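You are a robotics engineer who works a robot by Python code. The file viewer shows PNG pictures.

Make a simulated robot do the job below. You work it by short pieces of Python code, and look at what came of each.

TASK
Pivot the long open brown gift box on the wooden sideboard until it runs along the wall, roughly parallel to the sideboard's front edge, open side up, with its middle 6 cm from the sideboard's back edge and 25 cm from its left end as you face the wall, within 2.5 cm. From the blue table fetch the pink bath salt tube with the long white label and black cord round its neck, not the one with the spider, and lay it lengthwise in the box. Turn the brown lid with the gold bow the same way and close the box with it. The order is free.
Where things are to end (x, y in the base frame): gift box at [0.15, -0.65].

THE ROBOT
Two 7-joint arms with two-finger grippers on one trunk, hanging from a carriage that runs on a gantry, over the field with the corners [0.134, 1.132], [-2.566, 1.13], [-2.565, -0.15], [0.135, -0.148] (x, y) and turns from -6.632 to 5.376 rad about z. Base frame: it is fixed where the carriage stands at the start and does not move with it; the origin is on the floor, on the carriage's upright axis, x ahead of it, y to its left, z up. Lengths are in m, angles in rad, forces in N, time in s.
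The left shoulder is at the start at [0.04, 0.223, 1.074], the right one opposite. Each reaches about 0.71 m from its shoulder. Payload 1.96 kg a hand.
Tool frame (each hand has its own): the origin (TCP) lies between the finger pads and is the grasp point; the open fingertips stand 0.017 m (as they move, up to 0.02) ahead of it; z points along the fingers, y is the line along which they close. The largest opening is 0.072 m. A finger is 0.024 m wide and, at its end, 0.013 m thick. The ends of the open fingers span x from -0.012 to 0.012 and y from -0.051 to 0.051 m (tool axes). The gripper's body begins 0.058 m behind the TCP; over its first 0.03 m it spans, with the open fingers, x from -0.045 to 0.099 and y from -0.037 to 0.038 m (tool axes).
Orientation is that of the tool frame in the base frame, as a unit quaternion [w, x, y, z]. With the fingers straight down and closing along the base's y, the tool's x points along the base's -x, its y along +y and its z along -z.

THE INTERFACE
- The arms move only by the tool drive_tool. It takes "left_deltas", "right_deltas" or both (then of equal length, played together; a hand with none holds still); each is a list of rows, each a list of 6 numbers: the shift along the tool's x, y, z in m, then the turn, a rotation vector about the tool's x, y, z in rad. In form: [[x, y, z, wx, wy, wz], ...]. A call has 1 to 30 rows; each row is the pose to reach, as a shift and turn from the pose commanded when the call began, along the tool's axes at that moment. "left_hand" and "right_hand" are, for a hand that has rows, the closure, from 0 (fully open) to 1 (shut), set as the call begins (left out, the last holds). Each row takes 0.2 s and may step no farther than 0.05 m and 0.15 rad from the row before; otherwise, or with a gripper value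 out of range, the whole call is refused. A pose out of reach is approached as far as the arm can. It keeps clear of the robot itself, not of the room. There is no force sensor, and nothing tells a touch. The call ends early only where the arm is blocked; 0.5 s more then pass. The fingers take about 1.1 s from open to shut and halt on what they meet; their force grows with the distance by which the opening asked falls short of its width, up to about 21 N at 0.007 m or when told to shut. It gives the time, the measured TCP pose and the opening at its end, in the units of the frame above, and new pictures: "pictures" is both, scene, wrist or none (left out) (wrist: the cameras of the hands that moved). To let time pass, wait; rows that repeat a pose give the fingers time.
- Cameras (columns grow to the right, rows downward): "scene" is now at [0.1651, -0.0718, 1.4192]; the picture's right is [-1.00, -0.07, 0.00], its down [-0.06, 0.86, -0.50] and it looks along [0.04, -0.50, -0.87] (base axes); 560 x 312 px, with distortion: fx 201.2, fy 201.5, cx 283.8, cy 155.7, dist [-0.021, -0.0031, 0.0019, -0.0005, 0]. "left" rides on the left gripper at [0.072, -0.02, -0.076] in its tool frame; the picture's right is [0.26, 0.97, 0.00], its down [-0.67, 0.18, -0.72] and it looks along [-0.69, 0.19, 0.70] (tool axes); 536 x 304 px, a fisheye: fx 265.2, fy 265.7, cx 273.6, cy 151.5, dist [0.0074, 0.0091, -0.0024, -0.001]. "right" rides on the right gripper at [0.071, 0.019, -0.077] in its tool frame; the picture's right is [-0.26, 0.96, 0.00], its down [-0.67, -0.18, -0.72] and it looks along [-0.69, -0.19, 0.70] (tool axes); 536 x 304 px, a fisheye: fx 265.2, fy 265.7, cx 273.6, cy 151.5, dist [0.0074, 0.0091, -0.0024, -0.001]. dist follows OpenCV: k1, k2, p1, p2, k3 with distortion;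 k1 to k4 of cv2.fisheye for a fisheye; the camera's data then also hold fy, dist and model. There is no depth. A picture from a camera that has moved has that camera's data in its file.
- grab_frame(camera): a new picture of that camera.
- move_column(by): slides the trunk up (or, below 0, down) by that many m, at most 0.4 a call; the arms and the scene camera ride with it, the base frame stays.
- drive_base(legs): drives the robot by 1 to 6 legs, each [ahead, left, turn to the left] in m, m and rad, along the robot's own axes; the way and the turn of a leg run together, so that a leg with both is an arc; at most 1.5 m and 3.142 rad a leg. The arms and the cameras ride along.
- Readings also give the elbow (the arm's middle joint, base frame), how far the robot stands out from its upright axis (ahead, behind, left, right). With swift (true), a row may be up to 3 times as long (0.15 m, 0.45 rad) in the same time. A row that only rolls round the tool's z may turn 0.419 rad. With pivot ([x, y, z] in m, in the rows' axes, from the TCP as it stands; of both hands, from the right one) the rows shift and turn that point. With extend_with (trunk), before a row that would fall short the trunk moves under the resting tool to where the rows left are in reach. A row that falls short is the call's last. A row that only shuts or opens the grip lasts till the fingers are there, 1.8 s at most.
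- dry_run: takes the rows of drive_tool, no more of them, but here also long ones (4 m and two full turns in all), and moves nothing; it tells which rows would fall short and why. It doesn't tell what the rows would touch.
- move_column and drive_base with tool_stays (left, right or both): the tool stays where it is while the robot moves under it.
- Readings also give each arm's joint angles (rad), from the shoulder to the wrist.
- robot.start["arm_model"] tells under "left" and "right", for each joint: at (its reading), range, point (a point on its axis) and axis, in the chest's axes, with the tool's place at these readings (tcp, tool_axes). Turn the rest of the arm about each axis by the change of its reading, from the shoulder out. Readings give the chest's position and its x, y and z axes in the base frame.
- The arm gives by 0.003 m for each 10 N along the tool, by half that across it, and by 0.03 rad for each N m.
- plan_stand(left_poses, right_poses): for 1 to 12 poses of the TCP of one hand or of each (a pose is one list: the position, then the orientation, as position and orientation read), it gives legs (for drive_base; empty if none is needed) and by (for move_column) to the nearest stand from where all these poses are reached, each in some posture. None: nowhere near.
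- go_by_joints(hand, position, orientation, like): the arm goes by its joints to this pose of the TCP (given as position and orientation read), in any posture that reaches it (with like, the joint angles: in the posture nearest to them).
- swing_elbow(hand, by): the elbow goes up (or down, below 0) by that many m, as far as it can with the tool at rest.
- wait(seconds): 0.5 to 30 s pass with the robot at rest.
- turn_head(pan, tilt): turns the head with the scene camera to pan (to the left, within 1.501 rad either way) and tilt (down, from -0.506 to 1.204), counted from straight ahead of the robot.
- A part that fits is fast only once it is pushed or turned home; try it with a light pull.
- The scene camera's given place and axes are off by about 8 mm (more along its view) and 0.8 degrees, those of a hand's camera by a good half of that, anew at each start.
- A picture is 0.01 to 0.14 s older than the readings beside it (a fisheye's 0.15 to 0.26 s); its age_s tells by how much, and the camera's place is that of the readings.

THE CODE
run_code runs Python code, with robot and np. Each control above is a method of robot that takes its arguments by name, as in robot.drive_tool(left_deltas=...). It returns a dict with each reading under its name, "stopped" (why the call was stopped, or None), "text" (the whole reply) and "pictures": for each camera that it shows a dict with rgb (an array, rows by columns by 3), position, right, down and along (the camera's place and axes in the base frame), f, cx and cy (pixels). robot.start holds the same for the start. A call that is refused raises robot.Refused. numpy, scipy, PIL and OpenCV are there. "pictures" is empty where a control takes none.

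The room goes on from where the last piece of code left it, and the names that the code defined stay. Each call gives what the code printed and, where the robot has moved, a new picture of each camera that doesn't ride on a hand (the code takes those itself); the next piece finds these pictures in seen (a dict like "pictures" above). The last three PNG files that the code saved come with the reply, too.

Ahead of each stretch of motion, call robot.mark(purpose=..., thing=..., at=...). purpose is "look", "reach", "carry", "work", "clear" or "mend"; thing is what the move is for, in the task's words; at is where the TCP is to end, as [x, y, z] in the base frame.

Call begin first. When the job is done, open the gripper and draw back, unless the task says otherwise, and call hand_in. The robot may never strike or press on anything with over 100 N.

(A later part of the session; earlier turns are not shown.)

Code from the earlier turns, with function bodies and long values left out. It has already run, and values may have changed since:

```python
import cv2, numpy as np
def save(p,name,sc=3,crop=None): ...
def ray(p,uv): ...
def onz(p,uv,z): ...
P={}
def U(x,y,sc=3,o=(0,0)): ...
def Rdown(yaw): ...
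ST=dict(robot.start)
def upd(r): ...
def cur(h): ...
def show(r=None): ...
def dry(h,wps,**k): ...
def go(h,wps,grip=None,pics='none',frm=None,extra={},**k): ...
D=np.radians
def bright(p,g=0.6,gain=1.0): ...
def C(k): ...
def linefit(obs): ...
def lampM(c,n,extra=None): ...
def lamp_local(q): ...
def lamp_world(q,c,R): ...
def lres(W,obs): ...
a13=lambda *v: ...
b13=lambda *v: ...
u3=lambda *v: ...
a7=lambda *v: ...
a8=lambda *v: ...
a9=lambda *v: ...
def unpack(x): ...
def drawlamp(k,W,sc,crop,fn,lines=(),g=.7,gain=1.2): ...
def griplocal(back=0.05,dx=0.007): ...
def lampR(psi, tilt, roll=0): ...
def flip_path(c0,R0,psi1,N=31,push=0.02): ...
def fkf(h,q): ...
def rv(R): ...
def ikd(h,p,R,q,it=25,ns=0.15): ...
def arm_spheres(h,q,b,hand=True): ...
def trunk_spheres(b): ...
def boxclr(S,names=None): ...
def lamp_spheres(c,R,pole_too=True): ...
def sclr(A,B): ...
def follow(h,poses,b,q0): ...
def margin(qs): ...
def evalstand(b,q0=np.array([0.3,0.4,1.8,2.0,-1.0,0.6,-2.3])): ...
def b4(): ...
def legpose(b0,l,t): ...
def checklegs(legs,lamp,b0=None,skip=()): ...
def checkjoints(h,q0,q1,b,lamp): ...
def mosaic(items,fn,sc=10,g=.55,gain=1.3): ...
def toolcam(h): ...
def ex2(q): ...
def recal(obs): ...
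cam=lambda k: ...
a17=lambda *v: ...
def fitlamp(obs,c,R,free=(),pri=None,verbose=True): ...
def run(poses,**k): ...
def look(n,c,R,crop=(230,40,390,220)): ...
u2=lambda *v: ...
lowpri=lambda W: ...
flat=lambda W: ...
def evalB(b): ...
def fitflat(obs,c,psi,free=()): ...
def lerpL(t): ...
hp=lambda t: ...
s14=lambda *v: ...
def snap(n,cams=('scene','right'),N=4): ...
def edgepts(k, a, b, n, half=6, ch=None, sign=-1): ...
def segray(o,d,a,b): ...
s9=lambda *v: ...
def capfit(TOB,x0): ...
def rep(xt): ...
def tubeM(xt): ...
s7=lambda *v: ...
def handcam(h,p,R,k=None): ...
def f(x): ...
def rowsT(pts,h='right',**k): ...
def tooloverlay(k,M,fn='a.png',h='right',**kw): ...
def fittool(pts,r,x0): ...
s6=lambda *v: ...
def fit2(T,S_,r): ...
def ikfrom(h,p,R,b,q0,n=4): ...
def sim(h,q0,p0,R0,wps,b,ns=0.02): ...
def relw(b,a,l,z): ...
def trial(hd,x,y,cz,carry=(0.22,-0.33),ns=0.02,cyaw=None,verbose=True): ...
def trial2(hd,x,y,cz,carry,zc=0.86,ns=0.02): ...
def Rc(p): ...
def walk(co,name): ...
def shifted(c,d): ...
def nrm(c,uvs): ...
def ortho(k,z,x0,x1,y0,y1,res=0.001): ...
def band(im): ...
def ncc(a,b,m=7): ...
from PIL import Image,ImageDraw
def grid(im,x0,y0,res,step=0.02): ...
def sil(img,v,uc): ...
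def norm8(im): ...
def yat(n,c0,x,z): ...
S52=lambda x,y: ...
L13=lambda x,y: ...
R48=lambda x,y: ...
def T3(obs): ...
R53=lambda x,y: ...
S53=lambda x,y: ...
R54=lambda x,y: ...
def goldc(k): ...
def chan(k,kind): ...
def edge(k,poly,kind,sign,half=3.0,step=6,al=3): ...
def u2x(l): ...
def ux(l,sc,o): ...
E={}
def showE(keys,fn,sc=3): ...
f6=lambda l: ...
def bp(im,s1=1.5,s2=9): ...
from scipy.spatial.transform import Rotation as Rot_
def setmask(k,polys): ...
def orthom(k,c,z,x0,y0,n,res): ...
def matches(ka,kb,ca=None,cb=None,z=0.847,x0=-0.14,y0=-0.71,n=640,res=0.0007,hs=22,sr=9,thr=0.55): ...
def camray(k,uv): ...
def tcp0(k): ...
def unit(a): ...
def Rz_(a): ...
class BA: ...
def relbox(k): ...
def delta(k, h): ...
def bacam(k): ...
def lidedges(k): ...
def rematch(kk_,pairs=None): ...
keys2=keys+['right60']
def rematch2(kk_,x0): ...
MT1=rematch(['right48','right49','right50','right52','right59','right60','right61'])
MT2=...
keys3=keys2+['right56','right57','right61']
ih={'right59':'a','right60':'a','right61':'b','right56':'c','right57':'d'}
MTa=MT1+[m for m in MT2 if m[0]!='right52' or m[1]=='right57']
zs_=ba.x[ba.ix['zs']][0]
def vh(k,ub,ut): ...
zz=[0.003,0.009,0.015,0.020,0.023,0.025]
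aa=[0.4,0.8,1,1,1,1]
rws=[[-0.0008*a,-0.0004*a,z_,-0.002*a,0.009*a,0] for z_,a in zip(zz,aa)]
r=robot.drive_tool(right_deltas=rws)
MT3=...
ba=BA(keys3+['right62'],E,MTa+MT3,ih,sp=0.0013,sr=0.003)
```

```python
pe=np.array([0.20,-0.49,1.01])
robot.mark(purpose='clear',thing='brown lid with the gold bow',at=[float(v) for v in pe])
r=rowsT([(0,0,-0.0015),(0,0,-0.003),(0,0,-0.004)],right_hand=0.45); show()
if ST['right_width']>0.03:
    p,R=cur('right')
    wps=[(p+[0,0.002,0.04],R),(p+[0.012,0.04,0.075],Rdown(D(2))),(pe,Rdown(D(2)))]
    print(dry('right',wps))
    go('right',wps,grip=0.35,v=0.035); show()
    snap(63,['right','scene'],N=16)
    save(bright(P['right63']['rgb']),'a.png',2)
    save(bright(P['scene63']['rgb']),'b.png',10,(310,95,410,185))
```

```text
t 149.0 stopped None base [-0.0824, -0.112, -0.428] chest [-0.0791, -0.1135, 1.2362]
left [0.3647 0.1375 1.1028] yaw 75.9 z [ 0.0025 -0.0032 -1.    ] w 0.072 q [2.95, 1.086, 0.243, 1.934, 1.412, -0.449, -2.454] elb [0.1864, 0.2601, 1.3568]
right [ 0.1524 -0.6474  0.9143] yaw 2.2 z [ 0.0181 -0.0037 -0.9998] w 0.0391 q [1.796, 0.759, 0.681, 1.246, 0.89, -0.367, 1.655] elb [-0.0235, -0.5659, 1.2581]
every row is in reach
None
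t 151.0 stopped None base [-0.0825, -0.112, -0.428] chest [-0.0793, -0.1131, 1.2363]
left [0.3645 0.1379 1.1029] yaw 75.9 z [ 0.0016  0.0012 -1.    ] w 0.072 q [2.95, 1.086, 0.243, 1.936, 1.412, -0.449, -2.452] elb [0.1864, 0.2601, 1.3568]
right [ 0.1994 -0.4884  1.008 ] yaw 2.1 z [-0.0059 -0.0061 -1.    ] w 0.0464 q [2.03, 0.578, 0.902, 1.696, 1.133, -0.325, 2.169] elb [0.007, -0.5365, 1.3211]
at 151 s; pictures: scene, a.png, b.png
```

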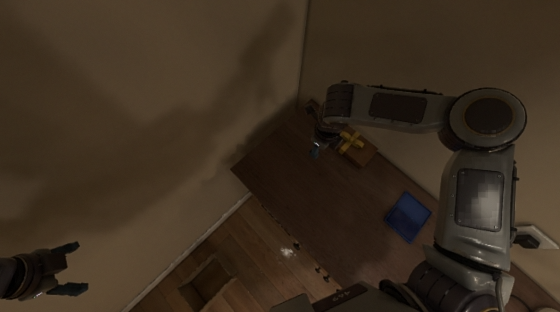

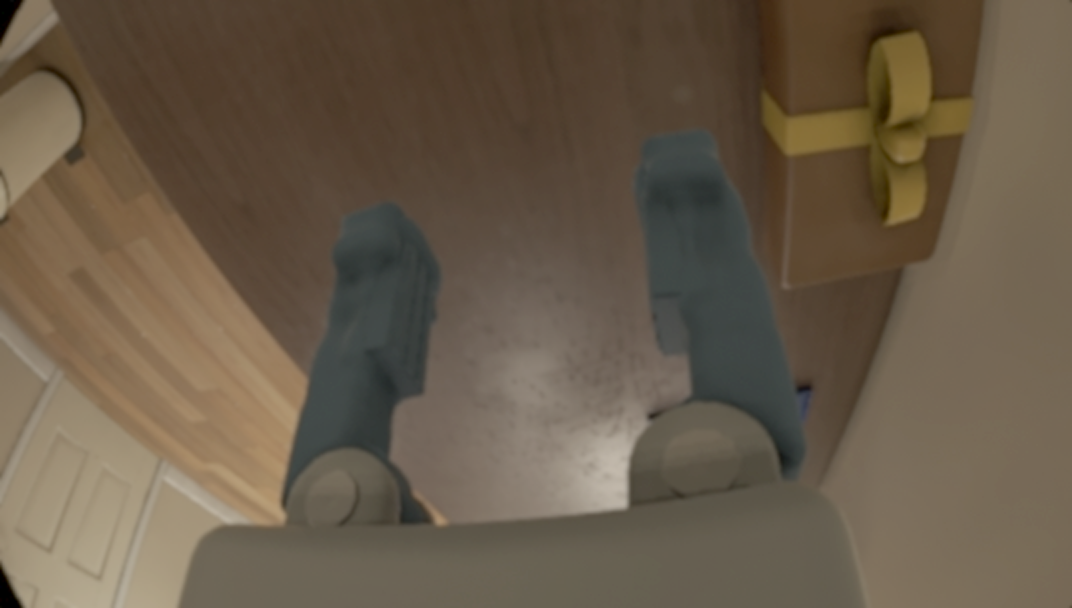

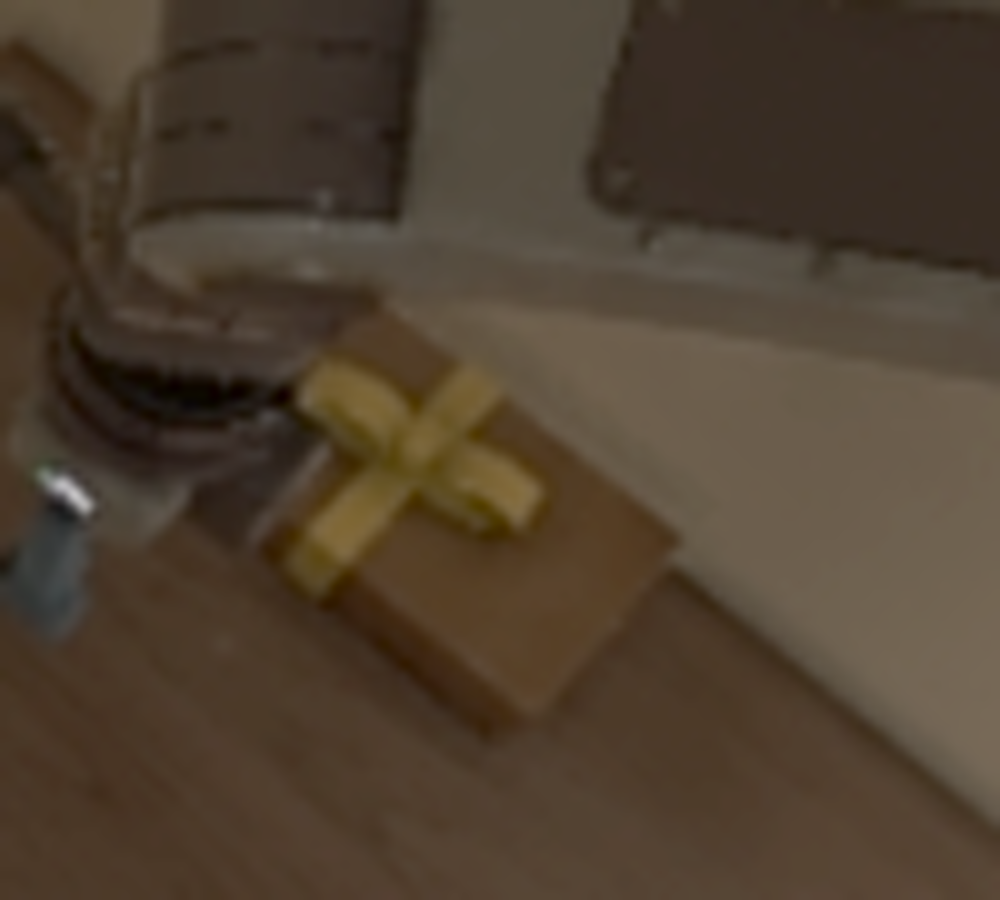

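```python
k='right63'
setmask(k,[[(65,3),(750,3),(755,120),(720,120),(635,135),(625,190),(650,400),(620,450),(620,505),(450,515),(405,470),(435,400),(450,265),(395,192),(335,215),(300,350),(180,200)]])
MT4=[]
for ka in ['right48','right49','right52','right59','right60','right62']:
    m_=matches(ka,k,bacam(ka),C(k),z=zs_,sr=9,thr=0.55)
    if len(m_)<4: continue
    dd=np.array([a[6] for a in m_]); md=np.median(dd,0); m_=[a for a in m_ if abs(a[6][1]-md[1])<0.002]; print(ka,len(m_),md.round(4)); MT4+=m_
E[k,'lRp']=np.r_[edge(k,u2x([(795,116),(860,109)]),'y',-1,step=5,al=2),edge(k,u2x([(938,101),(964,98)]),'y',-1,step=4,al=2)]
E[k,'lRm']=np.r_[edge(k,u2x([(797,155),(862,146)]),'y',+1,step=5,al=2),edge(k,u2x([(936,137),(960,133)]),'y',+1,step=4,al=2)]
E[k,'lEb']=edge(k,u2x([(973,105),(969,126)]),'y',-1,step=3,al=1.5)
E[k,'lEf']=edge(k,u2x([(786,124),(787,148)]),'g',+1,step=3,al=1.5)
E[k,'lX']=edge(k,u2x([(798,286),(845,277),(890,268)]),'n',+1)
E[k,'SB']=edge(k,u2x([(901,278),(868,375),(827,470)]),'b',+1)
print({n:len(v) for (kk,n),v in E.items() if kk==k})
class BA2(BA):
    def __init__(s,*a,**kw):
        super().__init__(*a,**kw); n=len(s.x0); s.ix['fin']=slice(n,n+6)
        s.x0=np.r_[s.x0,0.152,-0.636,0.890,0,0,0]; s.sg=np.r_[s.sg,0.02,0.02,0.01,0.05,0.05,0.1]; s.x=s.x0.copy()
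    def lidpose(s,k,x=None):
        x=s.x if x is None else x
        if k=='right63': f=x[s.ix['fin']]; return f[:3],Rot_.from_rotvec(f[3:]).as_matrix()
        return super().lidpose(k,x)
ba=BA2(keys3+['right62','right63'],E,MTa+MT3+MT4,ih,sp=0.0013,sr=0.003); ba.solve()
v,sd=ba.fsd(lambda x:np.r_[x[ba.ix['fin']],x[ba.ix['fin']][2]-x[ba.ix['box']][3],x[ba.ix['fin']][1]-x[ba.ix['sb']][0]]); print((v*1000).round(1),(sd*1000).round(1))
t_=showE([k],'a.png',6); Image.fromarray(t_[0][:960,2150:3100]).save('a.png')
ims=[grid(ortho(kk,0.890,0.02,0.28,-0.72,-0.55,0.0005)*3,0.02,-0.72,0.0005,0.01) for kk in ('scene62','scene63')]
Image.fromarray(np.concatenate(ims,1)).save('b.png')
```

```text
right48 13 [-0.0015  0.005 ]
right49 70 [-0.0018  0.0035]
right52 82 [-0.0014  0.004 ]
right59 15 [-0.0009  0.0058]
right60 105 [-0.0021  0.0039]
right62 89 [-0.0022  0.0034]
{'lRp': 11, 'lRm': 11, 'lEb': 4, 'lEf': 4, 'lX': 0, 'SB': 18}
cost 585.8045716314247
[ 152.2 -636.3  890.6    7.     5.7   10.6    3.    67.2] [ 3.   3.   4.2 29.5 35.6 19.   4.   2.5]
at 151 s; pictures: a.png, b.png
```

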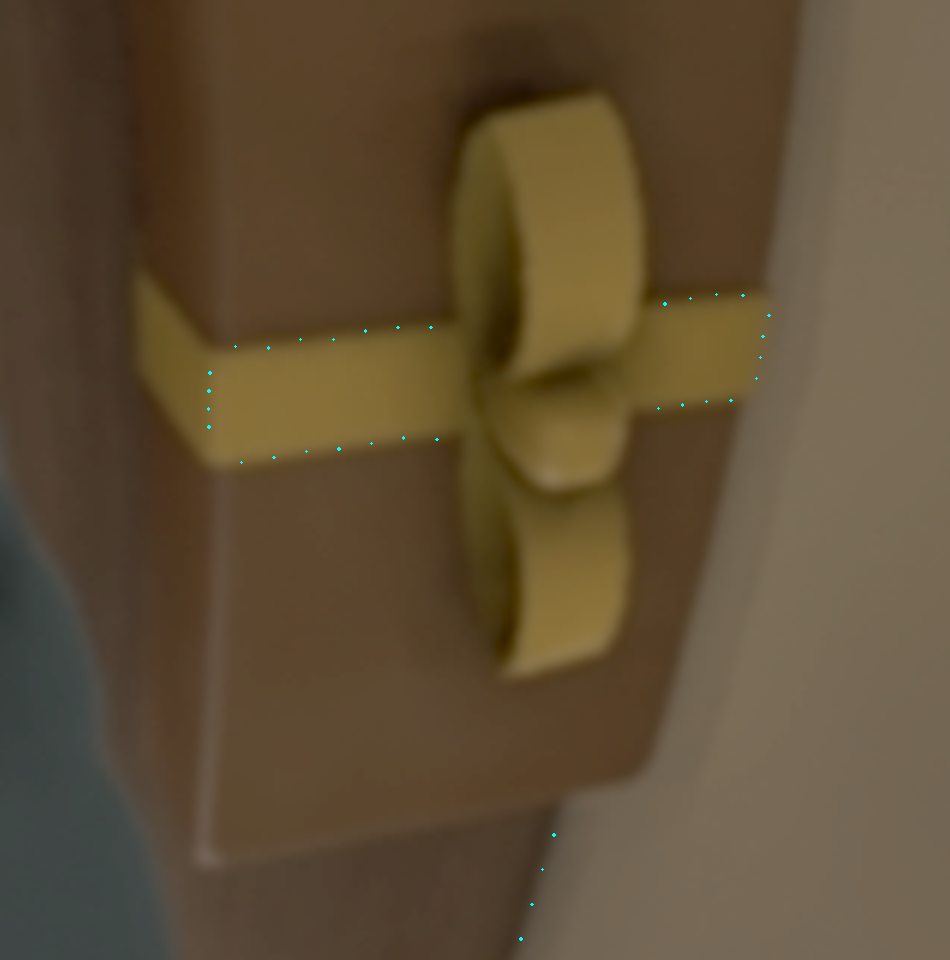

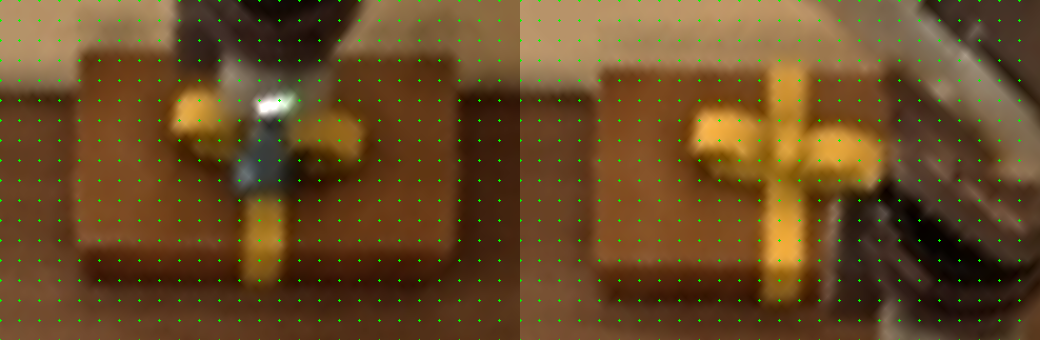

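Request:
hand_in()

```text
Handed in.
```

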